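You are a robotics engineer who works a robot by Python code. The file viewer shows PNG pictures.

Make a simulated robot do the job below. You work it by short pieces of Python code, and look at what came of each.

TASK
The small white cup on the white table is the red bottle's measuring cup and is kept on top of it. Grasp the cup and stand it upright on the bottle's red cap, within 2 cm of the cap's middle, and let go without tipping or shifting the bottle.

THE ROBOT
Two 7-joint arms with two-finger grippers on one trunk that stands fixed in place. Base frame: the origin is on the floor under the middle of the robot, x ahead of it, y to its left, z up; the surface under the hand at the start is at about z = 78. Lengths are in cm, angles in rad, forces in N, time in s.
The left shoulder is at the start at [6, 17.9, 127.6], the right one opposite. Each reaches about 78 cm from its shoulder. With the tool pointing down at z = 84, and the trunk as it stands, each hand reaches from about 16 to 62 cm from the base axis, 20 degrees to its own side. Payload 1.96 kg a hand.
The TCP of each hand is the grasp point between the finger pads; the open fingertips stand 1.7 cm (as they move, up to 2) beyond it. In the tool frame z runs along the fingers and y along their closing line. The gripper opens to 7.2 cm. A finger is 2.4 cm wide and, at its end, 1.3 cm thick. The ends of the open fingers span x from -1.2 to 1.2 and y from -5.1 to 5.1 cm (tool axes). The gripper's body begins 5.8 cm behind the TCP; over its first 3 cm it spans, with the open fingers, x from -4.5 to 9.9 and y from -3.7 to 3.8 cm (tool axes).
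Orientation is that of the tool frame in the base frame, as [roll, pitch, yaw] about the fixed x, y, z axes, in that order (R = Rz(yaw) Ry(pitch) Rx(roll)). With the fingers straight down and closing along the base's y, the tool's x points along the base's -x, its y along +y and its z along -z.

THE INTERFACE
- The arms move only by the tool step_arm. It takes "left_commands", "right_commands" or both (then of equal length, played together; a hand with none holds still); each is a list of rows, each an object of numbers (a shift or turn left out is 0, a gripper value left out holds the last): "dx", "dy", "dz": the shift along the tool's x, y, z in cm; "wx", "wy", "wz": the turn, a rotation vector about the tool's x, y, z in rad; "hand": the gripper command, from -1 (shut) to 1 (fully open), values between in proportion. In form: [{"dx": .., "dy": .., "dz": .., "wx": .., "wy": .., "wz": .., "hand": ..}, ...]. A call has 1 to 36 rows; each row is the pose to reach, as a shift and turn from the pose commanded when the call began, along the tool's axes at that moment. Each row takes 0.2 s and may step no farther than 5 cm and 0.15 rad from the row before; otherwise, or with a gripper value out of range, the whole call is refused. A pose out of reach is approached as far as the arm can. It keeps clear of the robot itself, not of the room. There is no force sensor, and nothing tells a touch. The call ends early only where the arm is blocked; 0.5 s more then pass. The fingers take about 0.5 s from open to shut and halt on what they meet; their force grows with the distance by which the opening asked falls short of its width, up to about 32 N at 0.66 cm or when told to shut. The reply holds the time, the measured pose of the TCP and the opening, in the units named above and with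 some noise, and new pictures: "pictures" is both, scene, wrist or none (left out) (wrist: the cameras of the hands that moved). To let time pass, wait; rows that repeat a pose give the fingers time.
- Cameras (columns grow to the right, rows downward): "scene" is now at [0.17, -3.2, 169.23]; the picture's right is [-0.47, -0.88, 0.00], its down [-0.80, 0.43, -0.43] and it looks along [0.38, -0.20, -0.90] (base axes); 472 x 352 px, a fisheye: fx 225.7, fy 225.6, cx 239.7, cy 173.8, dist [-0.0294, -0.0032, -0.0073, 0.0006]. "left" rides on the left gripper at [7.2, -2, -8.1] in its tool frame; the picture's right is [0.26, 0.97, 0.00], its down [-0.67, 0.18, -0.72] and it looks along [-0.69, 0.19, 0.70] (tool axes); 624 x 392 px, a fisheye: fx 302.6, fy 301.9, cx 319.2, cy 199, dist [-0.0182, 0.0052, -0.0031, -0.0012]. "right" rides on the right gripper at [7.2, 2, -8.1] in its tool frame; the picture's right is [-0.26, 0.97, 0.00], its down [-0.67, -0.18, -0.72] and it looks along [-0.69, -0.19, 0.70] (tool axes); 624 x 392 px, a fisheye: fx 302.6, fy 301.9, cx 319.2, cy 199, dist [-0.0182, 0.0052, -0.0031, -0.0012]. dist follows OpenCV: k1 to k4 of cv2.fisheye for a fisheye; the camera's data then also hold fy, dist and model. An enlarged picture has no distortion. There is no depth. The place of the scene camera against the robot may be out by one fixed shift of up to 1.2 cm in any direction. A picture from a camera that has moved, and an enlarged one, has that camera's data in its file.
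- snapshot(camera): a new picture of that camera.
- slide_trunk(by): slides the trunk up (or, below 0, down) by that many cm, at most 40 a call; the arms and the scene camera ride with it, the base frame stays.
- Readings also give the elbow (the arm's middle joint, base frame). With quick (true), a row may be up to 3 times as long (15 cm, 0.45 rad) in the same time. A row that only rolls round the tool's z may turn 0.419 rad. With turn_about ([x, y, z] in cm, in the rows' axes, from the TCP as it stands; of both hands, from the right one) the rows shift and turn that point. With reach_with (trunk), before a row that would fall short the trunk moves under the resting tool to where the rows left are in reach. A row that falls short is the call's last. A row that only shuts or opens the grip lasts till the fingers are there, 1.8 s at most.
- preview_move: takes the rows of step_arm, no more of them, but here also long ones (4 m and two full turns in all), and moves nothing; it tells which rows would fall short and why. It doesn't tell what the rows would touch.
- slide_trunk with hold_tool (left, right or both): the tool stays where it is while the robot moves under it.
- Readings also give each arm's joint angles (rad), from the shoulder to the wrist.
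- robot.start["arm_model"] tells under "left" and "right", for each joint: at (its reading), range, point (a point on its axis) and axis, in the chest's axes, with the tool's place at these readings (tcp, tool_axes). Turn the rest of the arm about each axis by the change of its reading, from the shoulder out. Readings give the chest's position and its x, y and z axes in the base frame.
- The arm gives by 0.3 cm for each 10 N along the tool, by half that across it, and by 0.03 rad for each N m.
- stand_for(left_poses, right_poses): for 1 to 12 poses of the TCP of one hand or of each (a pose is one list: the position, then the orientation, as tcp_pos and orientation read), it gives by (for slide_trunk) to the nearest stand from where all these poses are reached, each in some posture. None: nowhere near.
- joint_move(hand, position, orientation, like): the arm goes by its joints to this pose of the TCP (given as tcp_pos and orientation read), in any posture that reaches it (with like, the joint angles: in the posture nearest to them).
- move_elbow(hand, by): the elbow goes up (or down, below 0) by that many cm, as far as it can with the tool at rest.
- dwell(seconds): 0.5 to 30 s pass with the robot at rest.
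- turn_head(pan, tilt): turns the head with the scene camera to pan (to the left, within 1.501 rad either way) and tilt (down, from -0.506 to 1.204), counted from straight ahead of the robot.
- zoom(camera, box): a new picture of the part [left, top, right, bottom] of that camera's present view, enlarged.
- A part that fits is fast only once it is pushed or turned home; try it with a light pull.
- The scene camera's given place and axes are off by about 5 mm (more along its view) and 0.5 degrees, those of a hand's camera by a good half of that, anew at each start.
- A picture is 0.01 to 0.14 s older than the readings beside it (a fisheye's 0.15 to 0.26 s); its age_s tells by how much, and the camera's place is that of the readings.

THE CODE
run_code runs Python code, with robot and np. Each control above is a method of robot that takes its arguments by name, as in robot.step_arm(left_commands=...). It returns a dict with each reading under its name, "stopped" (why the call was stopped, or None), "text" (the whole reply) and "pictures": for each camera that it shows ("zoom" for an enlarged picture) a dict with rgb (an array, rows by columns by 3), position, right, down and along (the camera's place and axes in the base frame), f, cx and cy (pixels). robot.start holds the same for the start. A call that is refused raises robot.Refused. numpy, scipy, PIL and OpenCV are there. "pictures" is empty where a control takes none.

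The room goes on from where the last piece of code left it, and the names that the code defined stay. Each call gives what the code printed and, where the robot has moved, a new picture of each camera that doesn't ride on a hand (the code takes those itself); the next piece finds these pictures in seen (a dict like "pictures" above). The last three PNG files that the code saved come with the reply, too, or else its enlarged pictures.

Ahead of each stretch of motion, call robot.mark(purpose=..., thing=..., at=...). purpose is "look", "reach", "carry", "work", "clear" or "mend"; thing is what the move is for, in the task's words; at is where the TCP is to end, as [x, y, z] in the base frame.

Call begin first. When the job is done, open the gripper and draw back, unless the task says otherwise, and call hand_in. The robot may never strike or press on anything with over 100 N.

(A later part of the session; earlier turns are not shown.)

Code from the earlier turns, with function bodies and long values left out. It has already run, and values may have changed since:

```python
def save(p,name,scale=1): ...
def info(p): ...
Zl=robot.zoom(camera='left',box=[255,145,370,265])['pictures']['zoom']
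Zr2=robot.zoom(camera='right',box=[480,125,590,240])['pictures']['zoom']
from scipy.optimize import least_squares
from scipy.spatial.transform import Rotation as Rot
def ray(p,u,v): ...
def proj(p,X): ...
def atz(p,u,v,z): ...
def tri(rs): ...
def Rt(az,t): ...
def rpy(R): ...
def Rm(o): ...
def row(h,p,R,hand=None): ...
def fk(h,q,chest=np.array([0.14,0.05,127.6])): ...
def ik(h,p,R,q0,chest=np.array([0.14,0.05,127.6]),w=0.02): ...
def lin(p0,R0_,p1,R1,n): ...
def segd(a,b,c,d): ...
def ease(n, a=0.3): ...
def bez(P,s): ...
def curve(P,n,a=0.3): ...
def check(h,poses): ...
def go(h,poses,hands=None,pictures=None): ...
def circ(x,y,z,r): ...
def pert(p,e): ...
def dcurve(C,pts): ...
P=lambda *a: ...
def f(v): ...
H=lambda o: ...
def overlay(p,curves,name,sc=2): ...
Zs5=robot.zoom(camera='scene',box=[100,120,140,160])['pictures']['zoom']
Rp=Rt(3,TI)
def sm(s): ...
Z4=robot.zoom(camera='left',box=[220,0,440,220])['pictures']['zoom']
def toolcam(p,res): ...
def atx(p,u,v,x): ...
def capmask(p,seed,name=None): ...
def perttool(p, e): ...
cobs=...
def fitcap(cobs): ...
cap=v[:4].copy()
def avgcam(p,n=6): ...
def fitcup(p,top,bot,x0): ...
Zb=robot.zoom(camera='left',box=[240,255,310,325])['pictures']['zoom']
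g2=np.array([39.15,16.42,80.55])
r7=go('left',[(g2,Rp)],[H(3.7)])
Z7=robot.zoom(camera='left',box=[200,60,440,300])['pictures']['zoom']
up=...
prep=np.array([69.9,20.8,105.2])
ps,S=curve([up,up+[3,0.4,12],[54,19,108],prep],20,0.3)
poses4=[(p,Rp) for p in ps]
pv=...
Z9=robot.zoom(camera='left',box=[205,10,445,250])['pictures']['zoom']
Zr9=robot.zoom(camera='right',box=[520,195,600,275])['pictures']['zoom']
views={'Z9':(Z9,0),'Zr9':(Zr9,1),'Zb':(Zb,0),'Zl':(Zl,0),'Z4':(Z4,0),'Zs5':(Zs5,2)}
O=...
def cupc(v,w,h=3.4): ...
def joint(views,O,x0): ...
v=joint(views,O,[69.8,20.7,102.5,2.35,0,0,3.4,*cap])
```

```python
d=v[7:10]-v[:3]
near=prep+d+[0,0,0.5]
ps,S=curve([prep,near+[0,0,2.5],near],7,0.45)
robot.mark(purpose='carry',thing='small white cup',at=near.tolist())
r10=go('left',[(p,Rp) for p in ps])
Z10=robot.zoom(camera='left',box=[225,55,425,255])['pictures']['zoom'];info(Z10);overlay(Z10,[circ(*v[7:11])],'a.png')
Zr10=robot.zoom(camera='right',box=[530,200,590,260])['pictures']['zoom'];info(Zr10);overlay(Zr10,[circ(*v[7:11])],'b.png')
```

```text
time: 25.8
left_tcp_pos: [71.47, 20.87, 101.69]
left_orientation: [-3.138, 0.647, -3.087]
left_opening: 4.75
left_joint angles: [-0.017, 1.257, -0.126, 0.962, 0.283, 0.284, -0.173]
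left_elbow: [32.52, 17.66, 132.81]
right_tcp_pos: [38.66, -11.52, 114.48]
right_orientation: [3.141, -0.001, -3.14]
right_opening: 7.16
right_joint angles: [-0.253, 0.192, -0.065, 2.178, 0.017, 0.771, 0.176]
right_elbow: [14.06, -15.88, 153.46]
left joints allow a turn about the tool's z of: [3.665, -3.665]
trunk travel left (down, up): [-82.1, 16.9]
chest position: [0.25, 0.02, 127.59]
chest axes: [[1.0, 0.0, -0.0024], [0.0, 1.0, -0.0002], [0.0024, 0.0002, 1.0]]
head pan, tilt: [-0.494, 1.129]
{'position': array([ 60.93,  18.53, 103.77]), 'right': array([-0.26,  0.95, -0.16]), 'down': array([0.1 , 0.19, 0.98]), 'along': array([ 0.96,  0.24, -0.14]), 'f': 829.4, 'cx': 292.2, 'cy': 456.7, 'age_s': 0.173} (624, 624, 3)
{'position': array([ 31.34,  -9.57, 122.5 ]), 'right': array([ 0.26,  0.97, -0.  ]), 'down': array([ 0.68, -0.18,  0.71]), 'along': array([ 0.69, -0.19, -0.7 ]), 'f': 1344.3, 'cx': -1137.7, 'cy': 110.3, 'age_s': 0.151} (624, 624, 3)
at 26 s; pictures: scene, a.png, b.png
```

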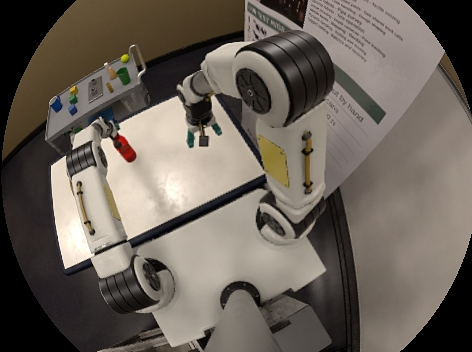

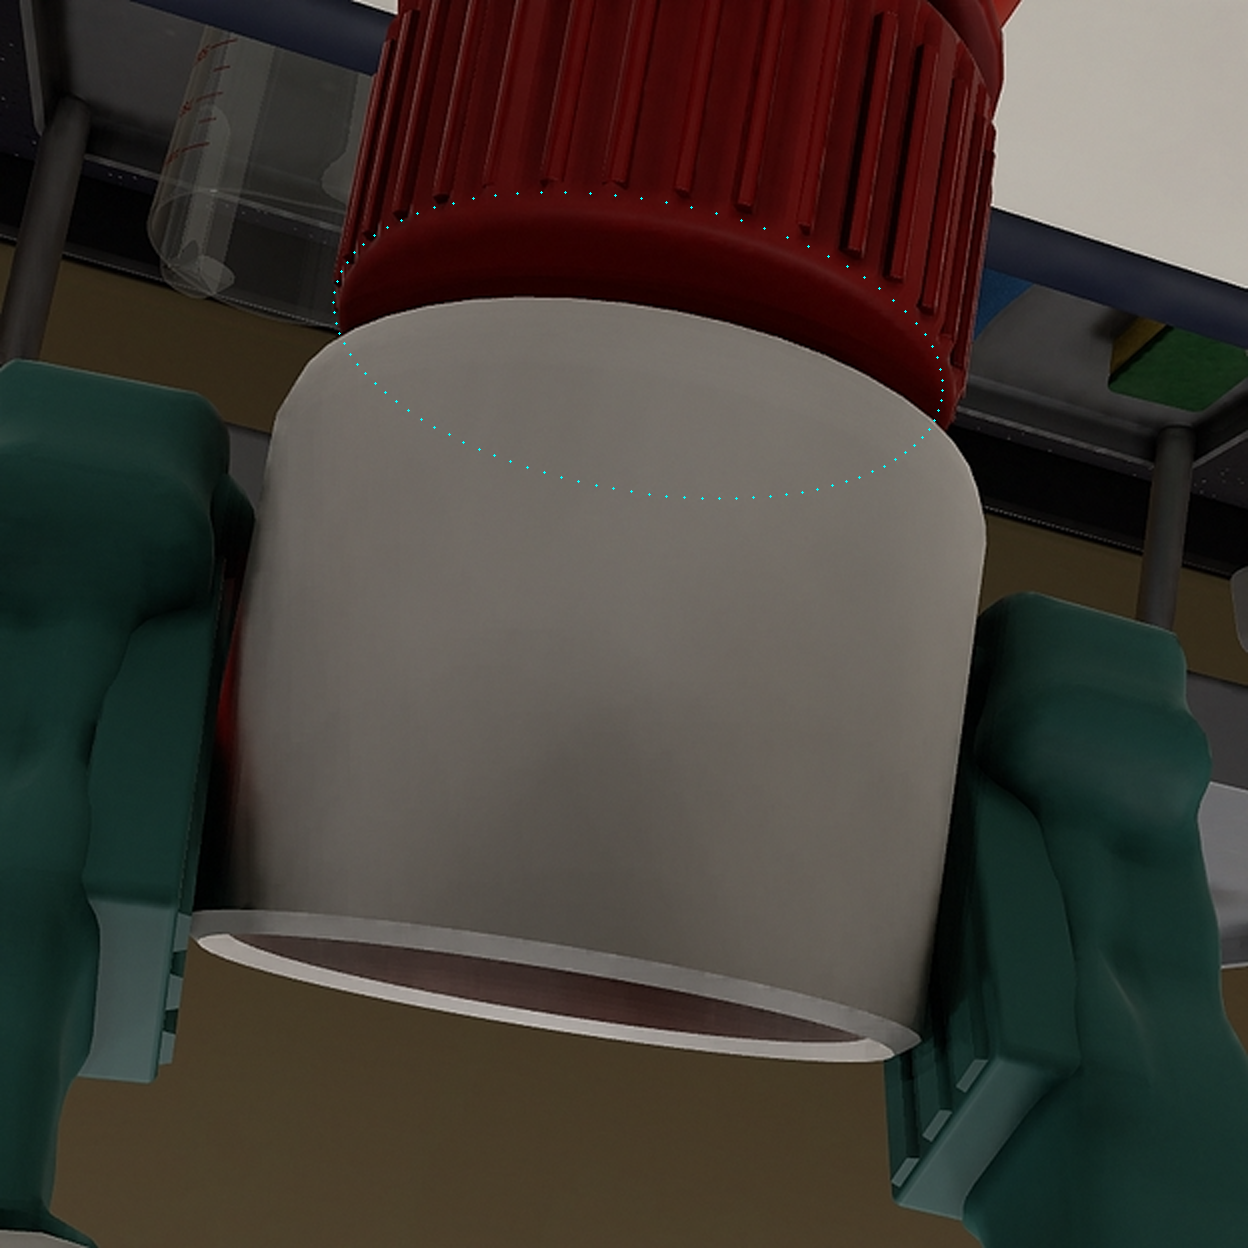

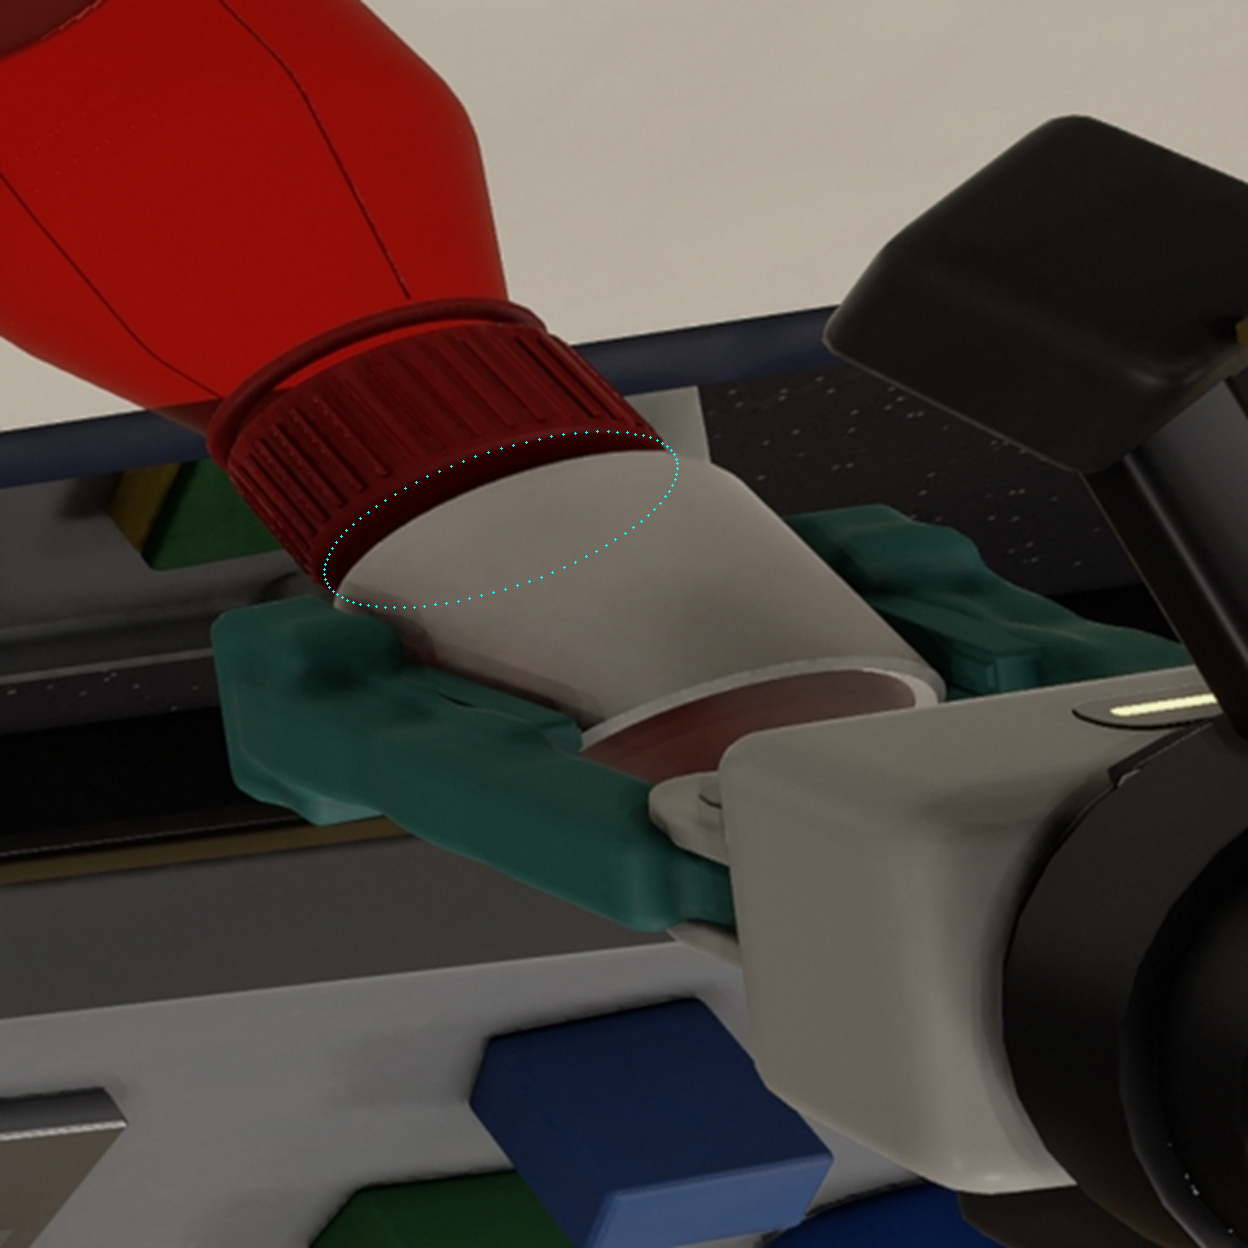

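```python
views2=dict(views,Z10=(Z10,0),Zr10=(Zr10,1))
O2=[o for o in O if o[1]=='cap']+[('Z10','bot',P((535,297),(420,305),(330,345),(680,312),(820,353),(940,427))),
('Z10','top',P((290,910),(450,925),(650,958),(850,1008),(920,1040),(850,1062),(600,1037),(350,990))),
('Z10','cap',P((570,206),(450,215),(700,222),(820,263),(920,338),(370,255))),
('Zr10','bot',P((635,450),(540,465),(440,505),(360,562))),('Zr10','top',P((860,657),(760,668),(660,697),(944,690))),
('Zr10','cap',P((590,428),(500,443),(400,487),(330,548)))]
v2=joint(views2,O2,[71.2,20.8,99.2,2.33,0,0,3.44,*v[7:11]])
```

```text
cup [71.34 20.95 99.3   2.33] tilt deg [ 0.52 -1.27] h 3.4355242465227196 cap [71.12 20.81 98.69  2.02] rms 1.021624546272946
cap-cup [-0.22 -0.14 -0.62] +- [0.1  0.04 0.05]
[[ 0.03  0.01  0.07  0.1  -0.02  0.1 ]
 [-0.09  0.01 -0.13 -0.01  0.07  0.06]
 [-0.14  0.36  0.24 -0.22  0.02 -0.13]]
at 26 s; pictures: none, as the robot has not moved
```

```python
place=near+[-0.15,-0.1,-0.58]
robot.mark(purpose='carry',thing='small white cup',at=place.tolist())
r11=go('left',[(near+(place-near)*s,Rp) for s in (0.4,0.8,1.0)])
Z11=robot.zoom(camera='left',box=[225,55,425,255])['pictures']['zoom'];overlay(Z11,[circ(*v2[7:11])],'a.png')
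Zr11=robot.zoom(camera='right',box=[530,200,590,260])['pictures']['zoom'];overlay(Zr11,[circ(*v2[7:11])],'b.png')
```

```text
time: 27.0
left_tcp_pos: [71.19, 20.77, 101.02]
left_orientation: [-3.138, 0.647, -3.087]
left_opening: 4.75
left_joint angles: [-0.017, 1.264, -0.122, 0.967, 0.283, 0.272, -0.175]
left_elbow: [32.8, 18.06, 132.58]
right_tcp_pos: [38.66, -11.51, 114.48]
right_orientation: [3.141, -0.001, -3.14]
right_opening: 7.16
right_joint angles: [-0.253, 0.192, -0.065, 2.178, 0.017, 0.771, 0.176]
right_elbow: [14.06, -15.88, 153.46]
left joints allow a turn about the tool's z of: [3.665, -3.665]
trunk travel left (down, up): [-82.1, 16.9]
chest position: [0.26, 0.03, 127.59]
chest axes: [[1.0, 0.0, -0.0024], [0.0, 1.0, -0.0002], [0.0024, 0.0002, 1.0]]
head pan, tilt: [-0.494, 1.129]
at 27 s; pictures: scene, a.png, b.png
```

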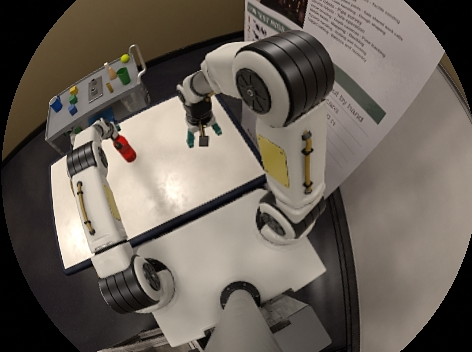

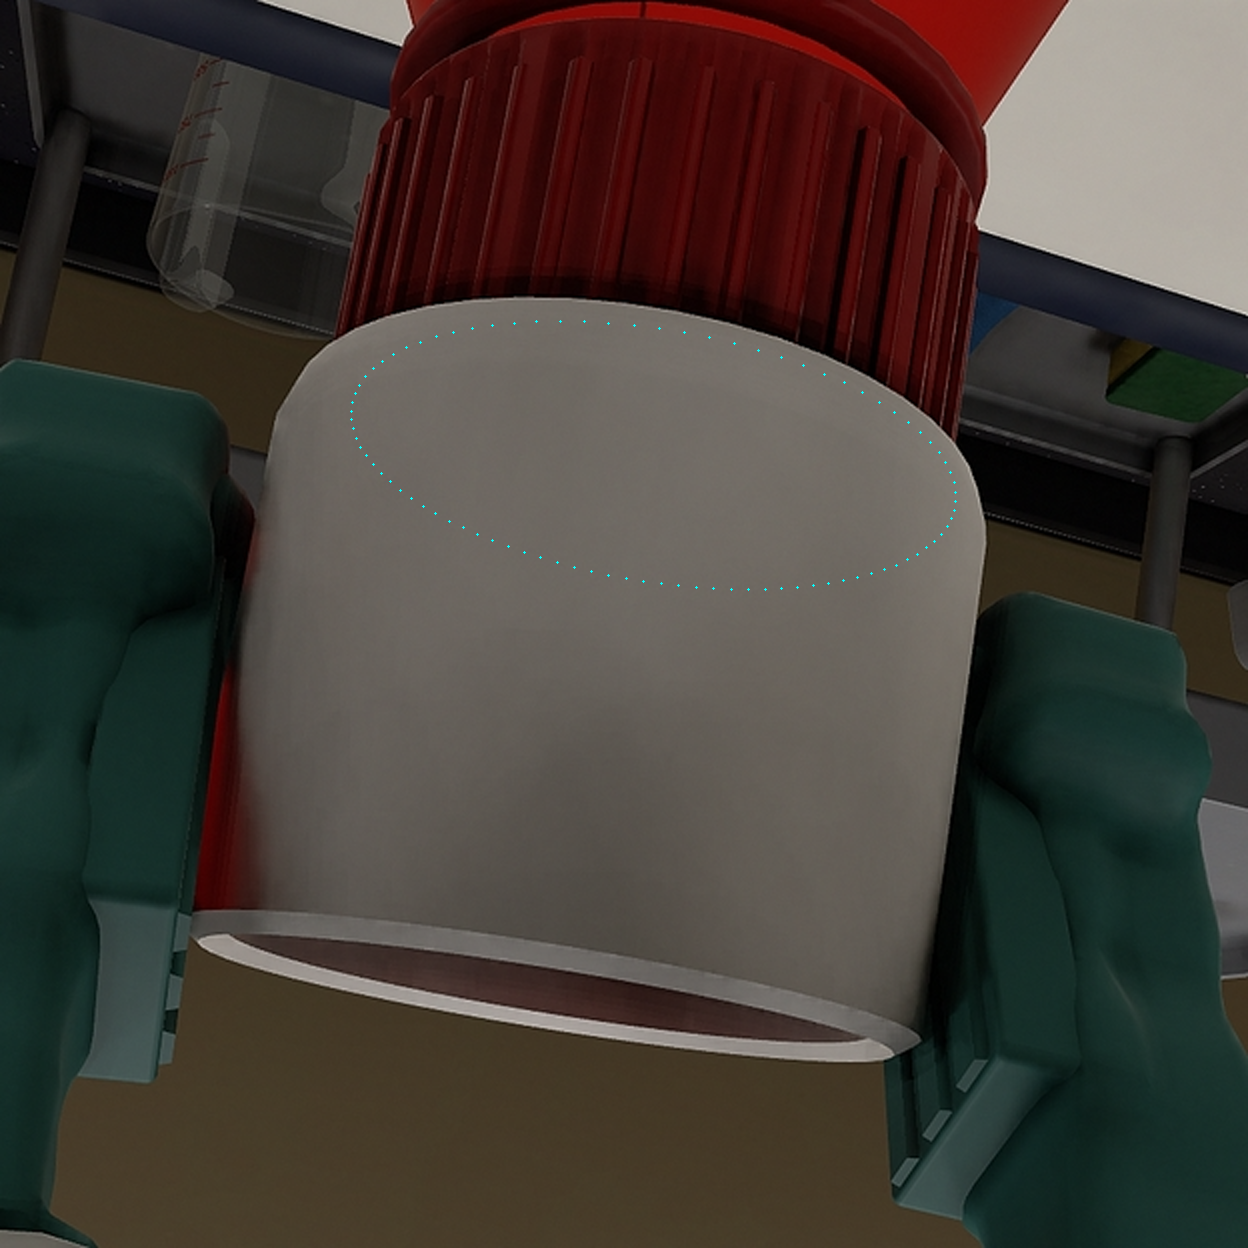

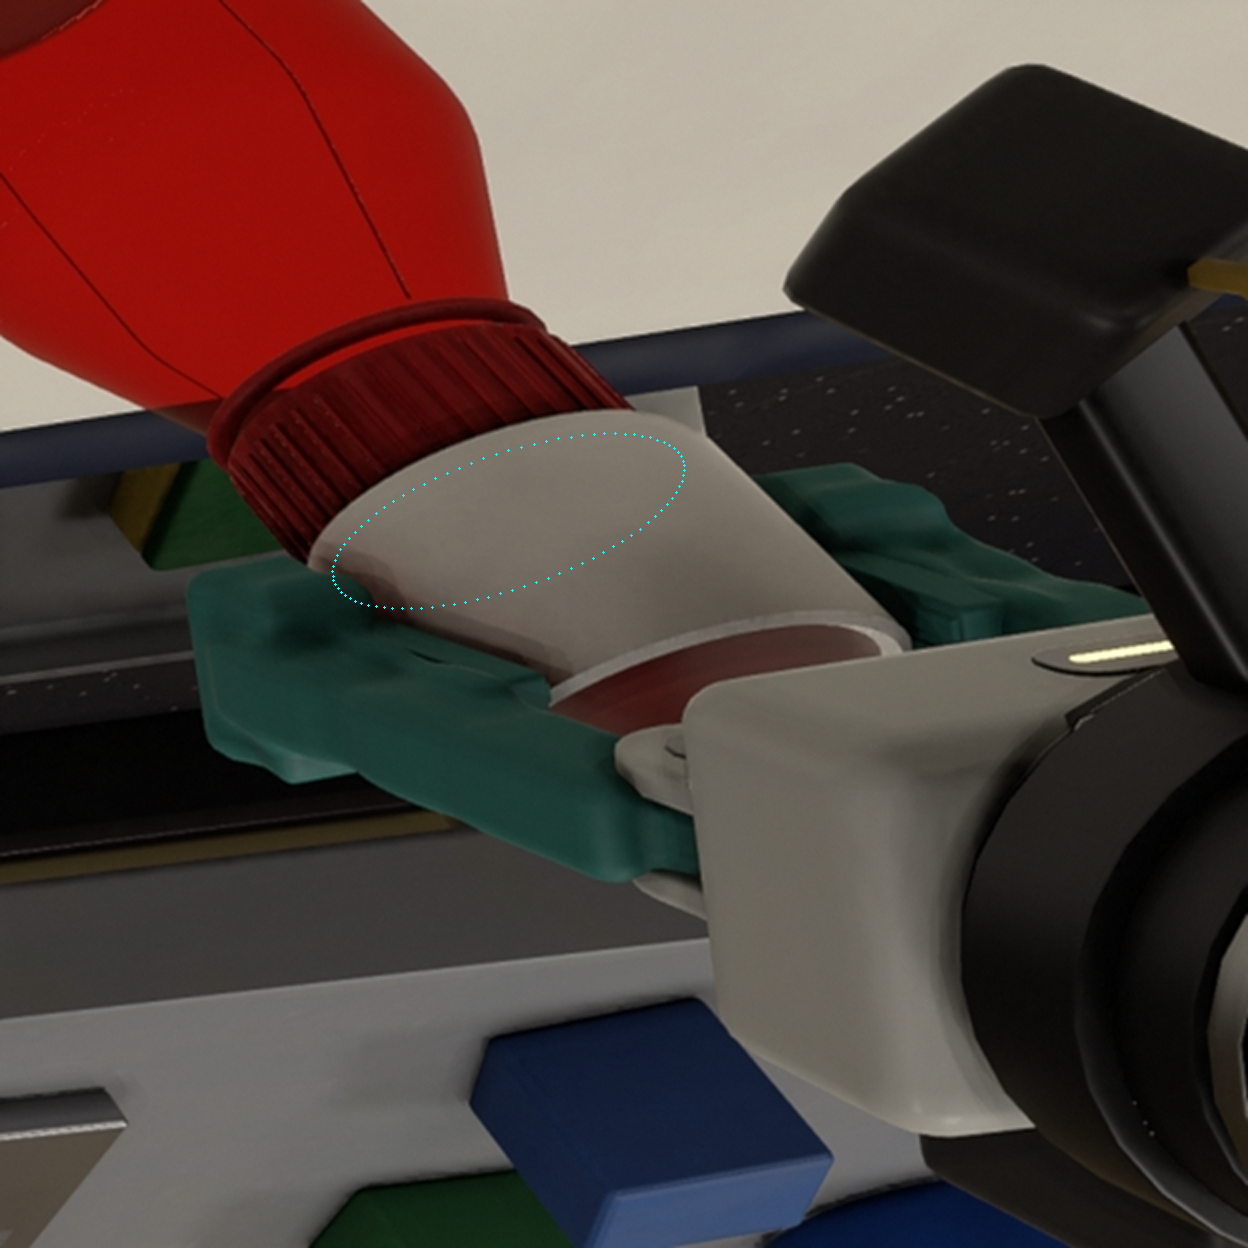

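```python
back=place-11*Rp[:,2]+[-2,0,1]
robot.mark(purpose='clear',thing='small white cup',at=back.tolist())
r12=go('left',[(place,Rp)],[1.0])
Z12=robot.zoom(camera='left',box=[225,55,425,255])['pictures']['zoom'];save(Z12,'a.png',2)
assert r12['left_opening']>6.8
ps,S=curve([place,place-7*Rp[:,2],back],8,0.4)
r13=go('left',[(p,Rp) for p in ps])
Z13=robot.zoom(camera='left',box=[245,0,405,160])['pictures']['zoom'];overlay(Z13,[circ(*v2[7:11])],'b.png')
Zr13=robot.zoom(camera='right',box=[480,125,600,255])['pictures']['zoom'];save(Zr13,'c.png',2)
```

```text
time: 28.0
left_tcp_pos: [71.2, 20.72, 101.06]
left_orientation: [-3.138, 0.647, -3.087]
left_opening: 7.17
left_joint angles: [-0.019, 1.264, -0.124, 0.965, 0.283, 0.274, -0.173]
left_elbow: [32.8, 18.06, 132.58]
right_tcp_pos: [38.66, -11.51, 114.48]
right_orientation: [3.141, -0.001, -3.14]
right_opening: 7.16
right_joint angles: [-0.253, 0.192, -0.065, 2.178, 0.017, 0.771, 0.176]
right_elbow: [14.06, -15.88, 153.46]
left joints allow a turn about the tool's z of: [3.665, -3.665]
trunk travel left (down, up): [-82.1, 16.9]
chest position: [0.25, 0.02, 127.59]
chest axes: [[1.0, 0.0, -0.0024], [0.0, 1.0, -0.0002], [0.0024, 0.0002, 1.0]]
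head pan, tilt: [-0.494, 1.129]
time: 30.0
left_tcp_pos: [62.57, 20.42, 110.77]
left_orientation: [-3.138, 0.647, -3.087]
left_opening: 7.17
left_joint angles: [-0.012, 0.721, -0.075, 1.635, 0.264, 0.14, -0.223]
left_elbow: [26.39, 17.89, 145.72]
right_tcp_pos: [38.67, -11.51, 114.48]
right_orientation: [3.141, -0.001, -3.14]
right_opening: 7.16
right_joint angles: [-0.253, 0.195, -0.065, 2.175, 0.017, 0.771, 0.176]
right_elbow: [14.4, -16.11, 153.53]
left joints allow a turn about the tool's z of: [4.014, -4.014]
trunk travel left (down, up): [-82.1, 16.9]
chest position: [0.2, 0.02, 127.59]
chest axes: [[1.0, 0.0, -0.002], [0.0, 1.0, -0.0002], [0.002, 0.0002, 1.0]]
head pan, tilt: [-0.494, 1.129]
at 30 s; pictures: scene, a.png, b.png, c.png
```

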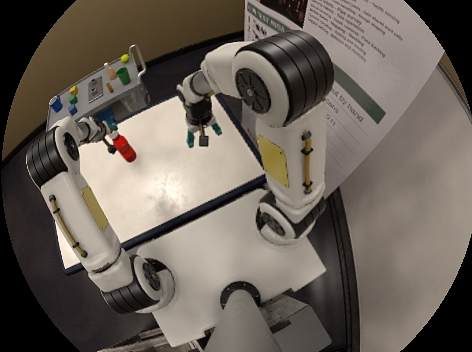

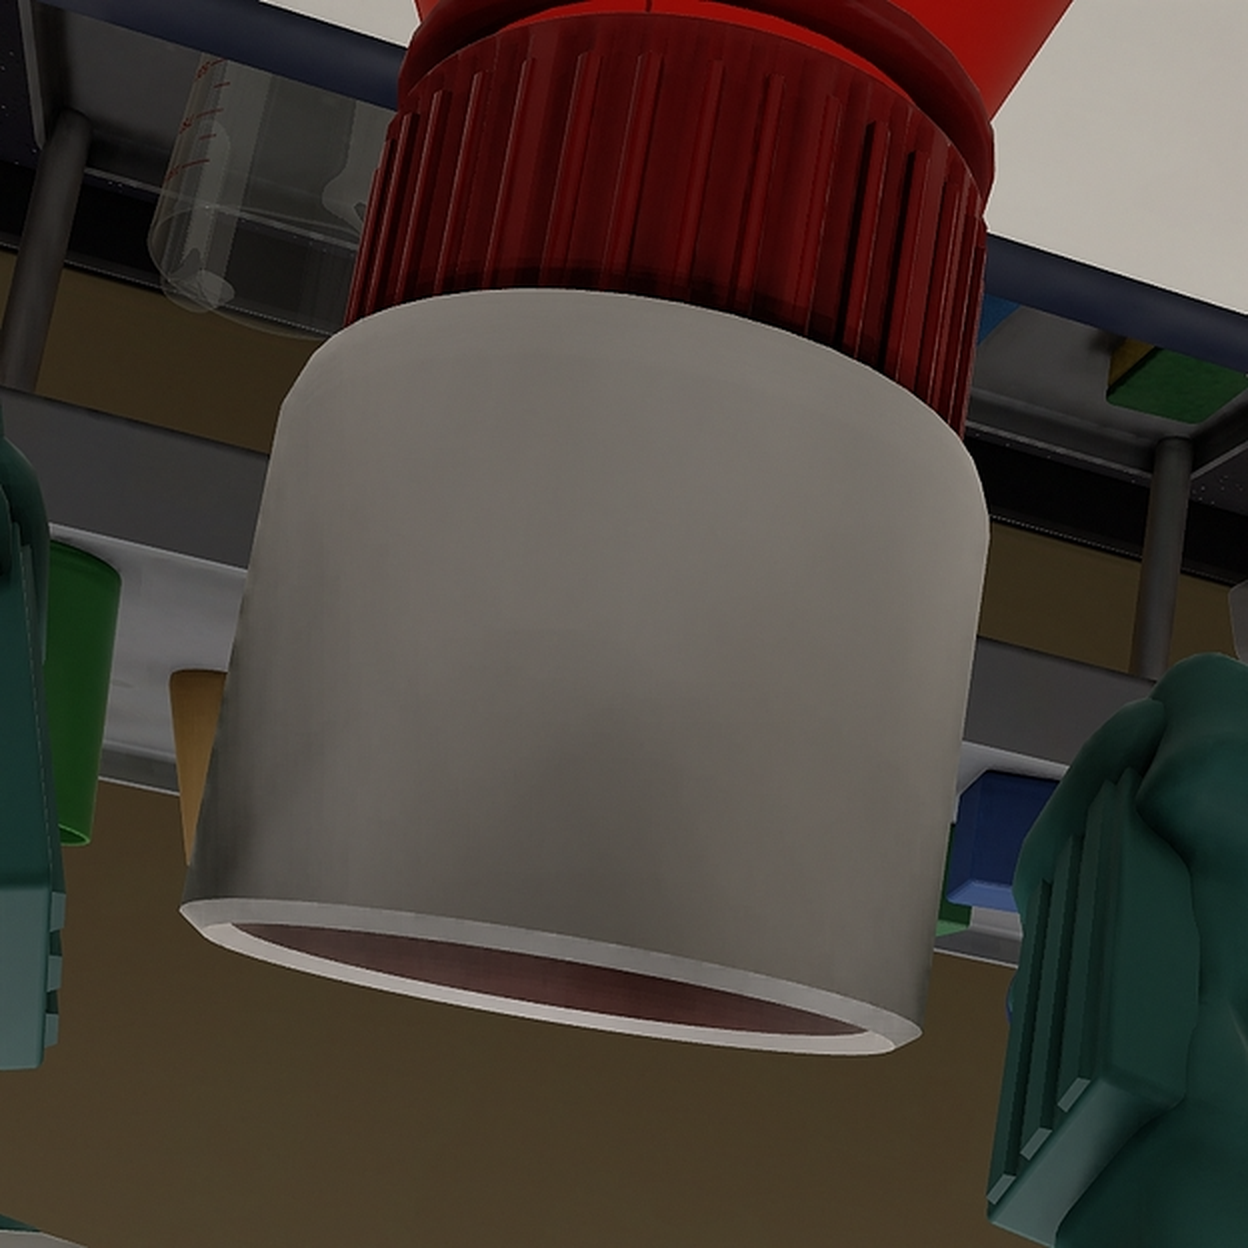

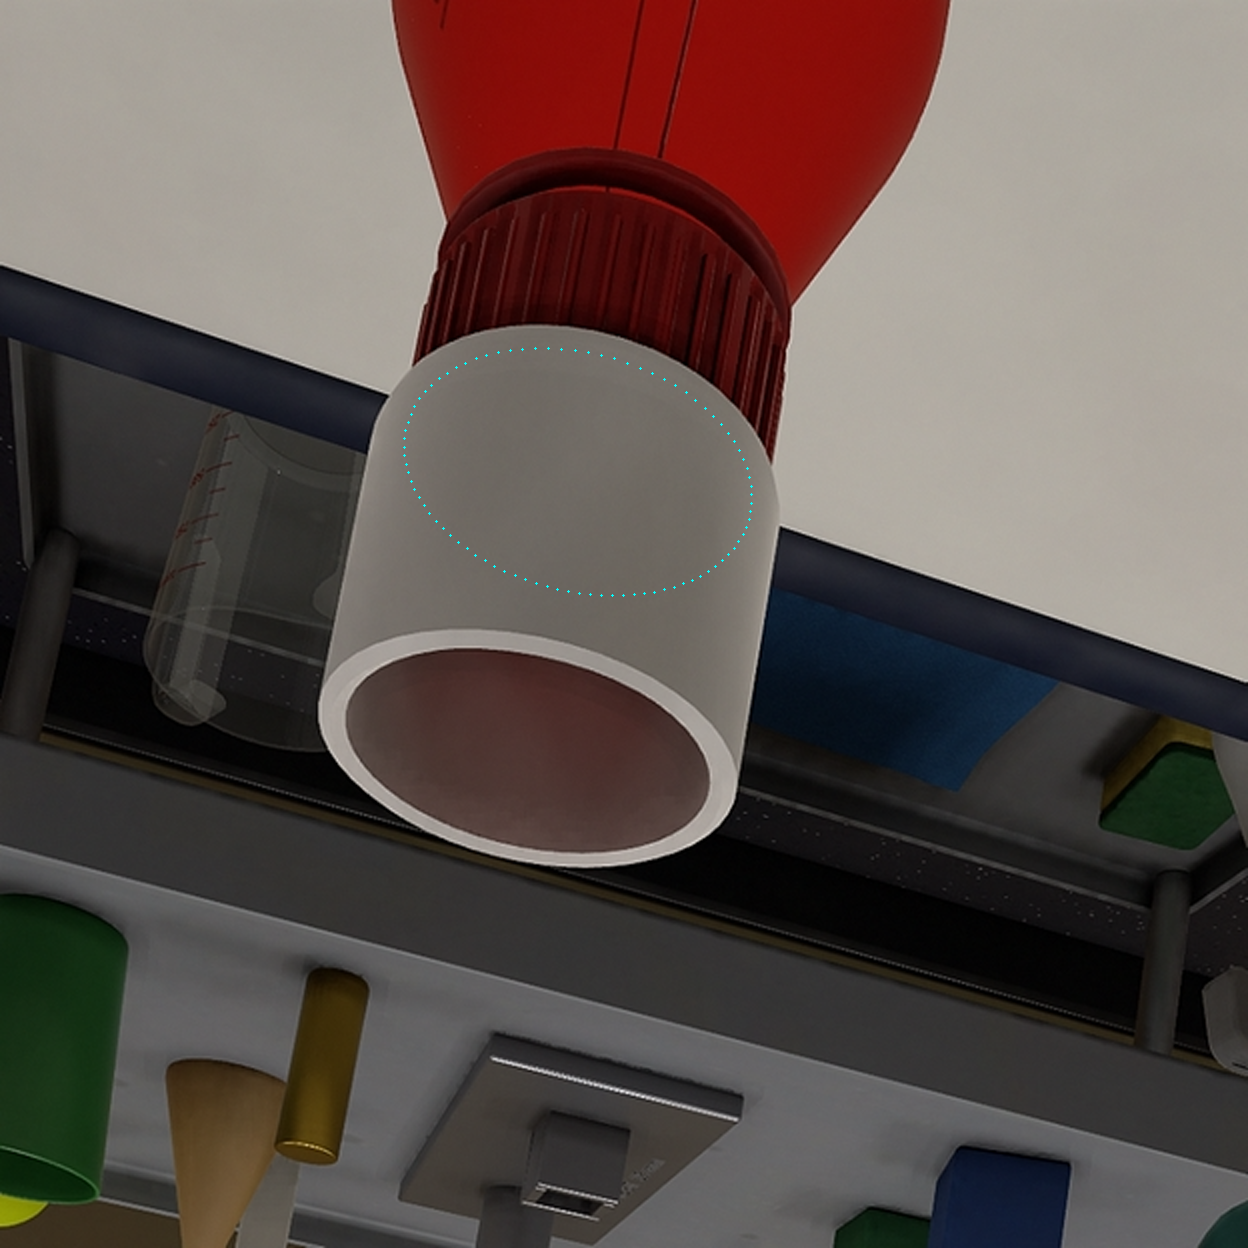

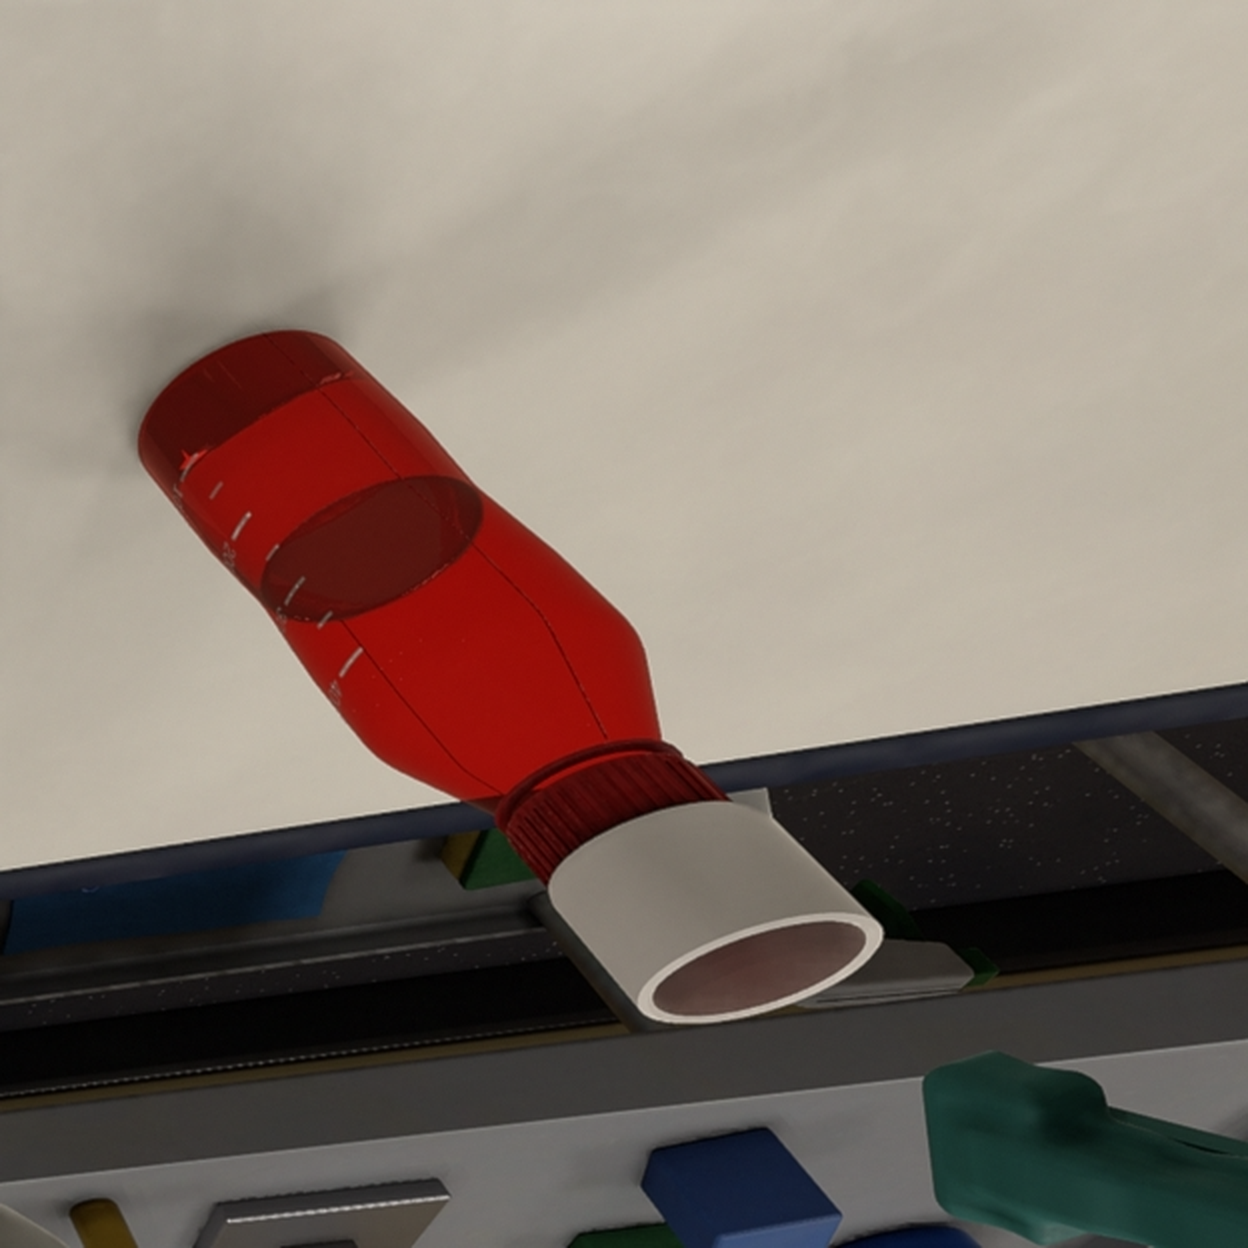

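```python
views3=dict(views2,Z13=(Z13,0),Zr13=(Zr13,1))
O3=[o for o in O2 if o[1]=='cap']+[('Z13','bot',P((540,324),(450,341),(640,343),(730,403))),('Z13','top',P((470,629),(350,657),(319,715),(420,827),(580,867),(700,842),(739,785),(640,668))),
('Zr13','bot',P((720,801),(640,817),(570,855))),('Zr13','top',P((830,911),(883,935),(700,1023),(638,1000),(730,932),(810,997)))]
v3=joint(views3,O3,[71.1,20.8,98.7,2.33,0,0,3.44,*v2[7:11]])
print('bottle base edge, start and now',atz(Zr2,325/2,348/2,78),atz(Zr13,288/2,330/2,78),'|',atz(Zr2,157/2,478/2,78),atz(Zr13,138/2,440/2,78))
```

```text
cup [71.01 20.81 98.75  2.35] tilt deg [ 0.02 -0.35] h 3.4003006599429537 cap [71.22 20.83 98.6   2.03] rms 0.9532797799582962
cap-cup [ 0.22  0.02 -0.15] +- [0.22 0.13 0.16]
[[ 0.02  0.01  0.02  0.15 -0.01  0.1 ]
 [-0.06  0.01 -0.07  0.    0.07  0.07]
 [-0.05  0.4   0.14 -0.2   0.01 -0.12]]
bottle base edge, start and now [68.48 21.53 78.  ] [68.38 21.71 78.  ] | [72.34 17.68 78.  ] [72.03 17.74 78.  ]
at 30 s; pictures: none, as the robot has not moved
```

Request:
hand_in()

```text
Handed in.
```

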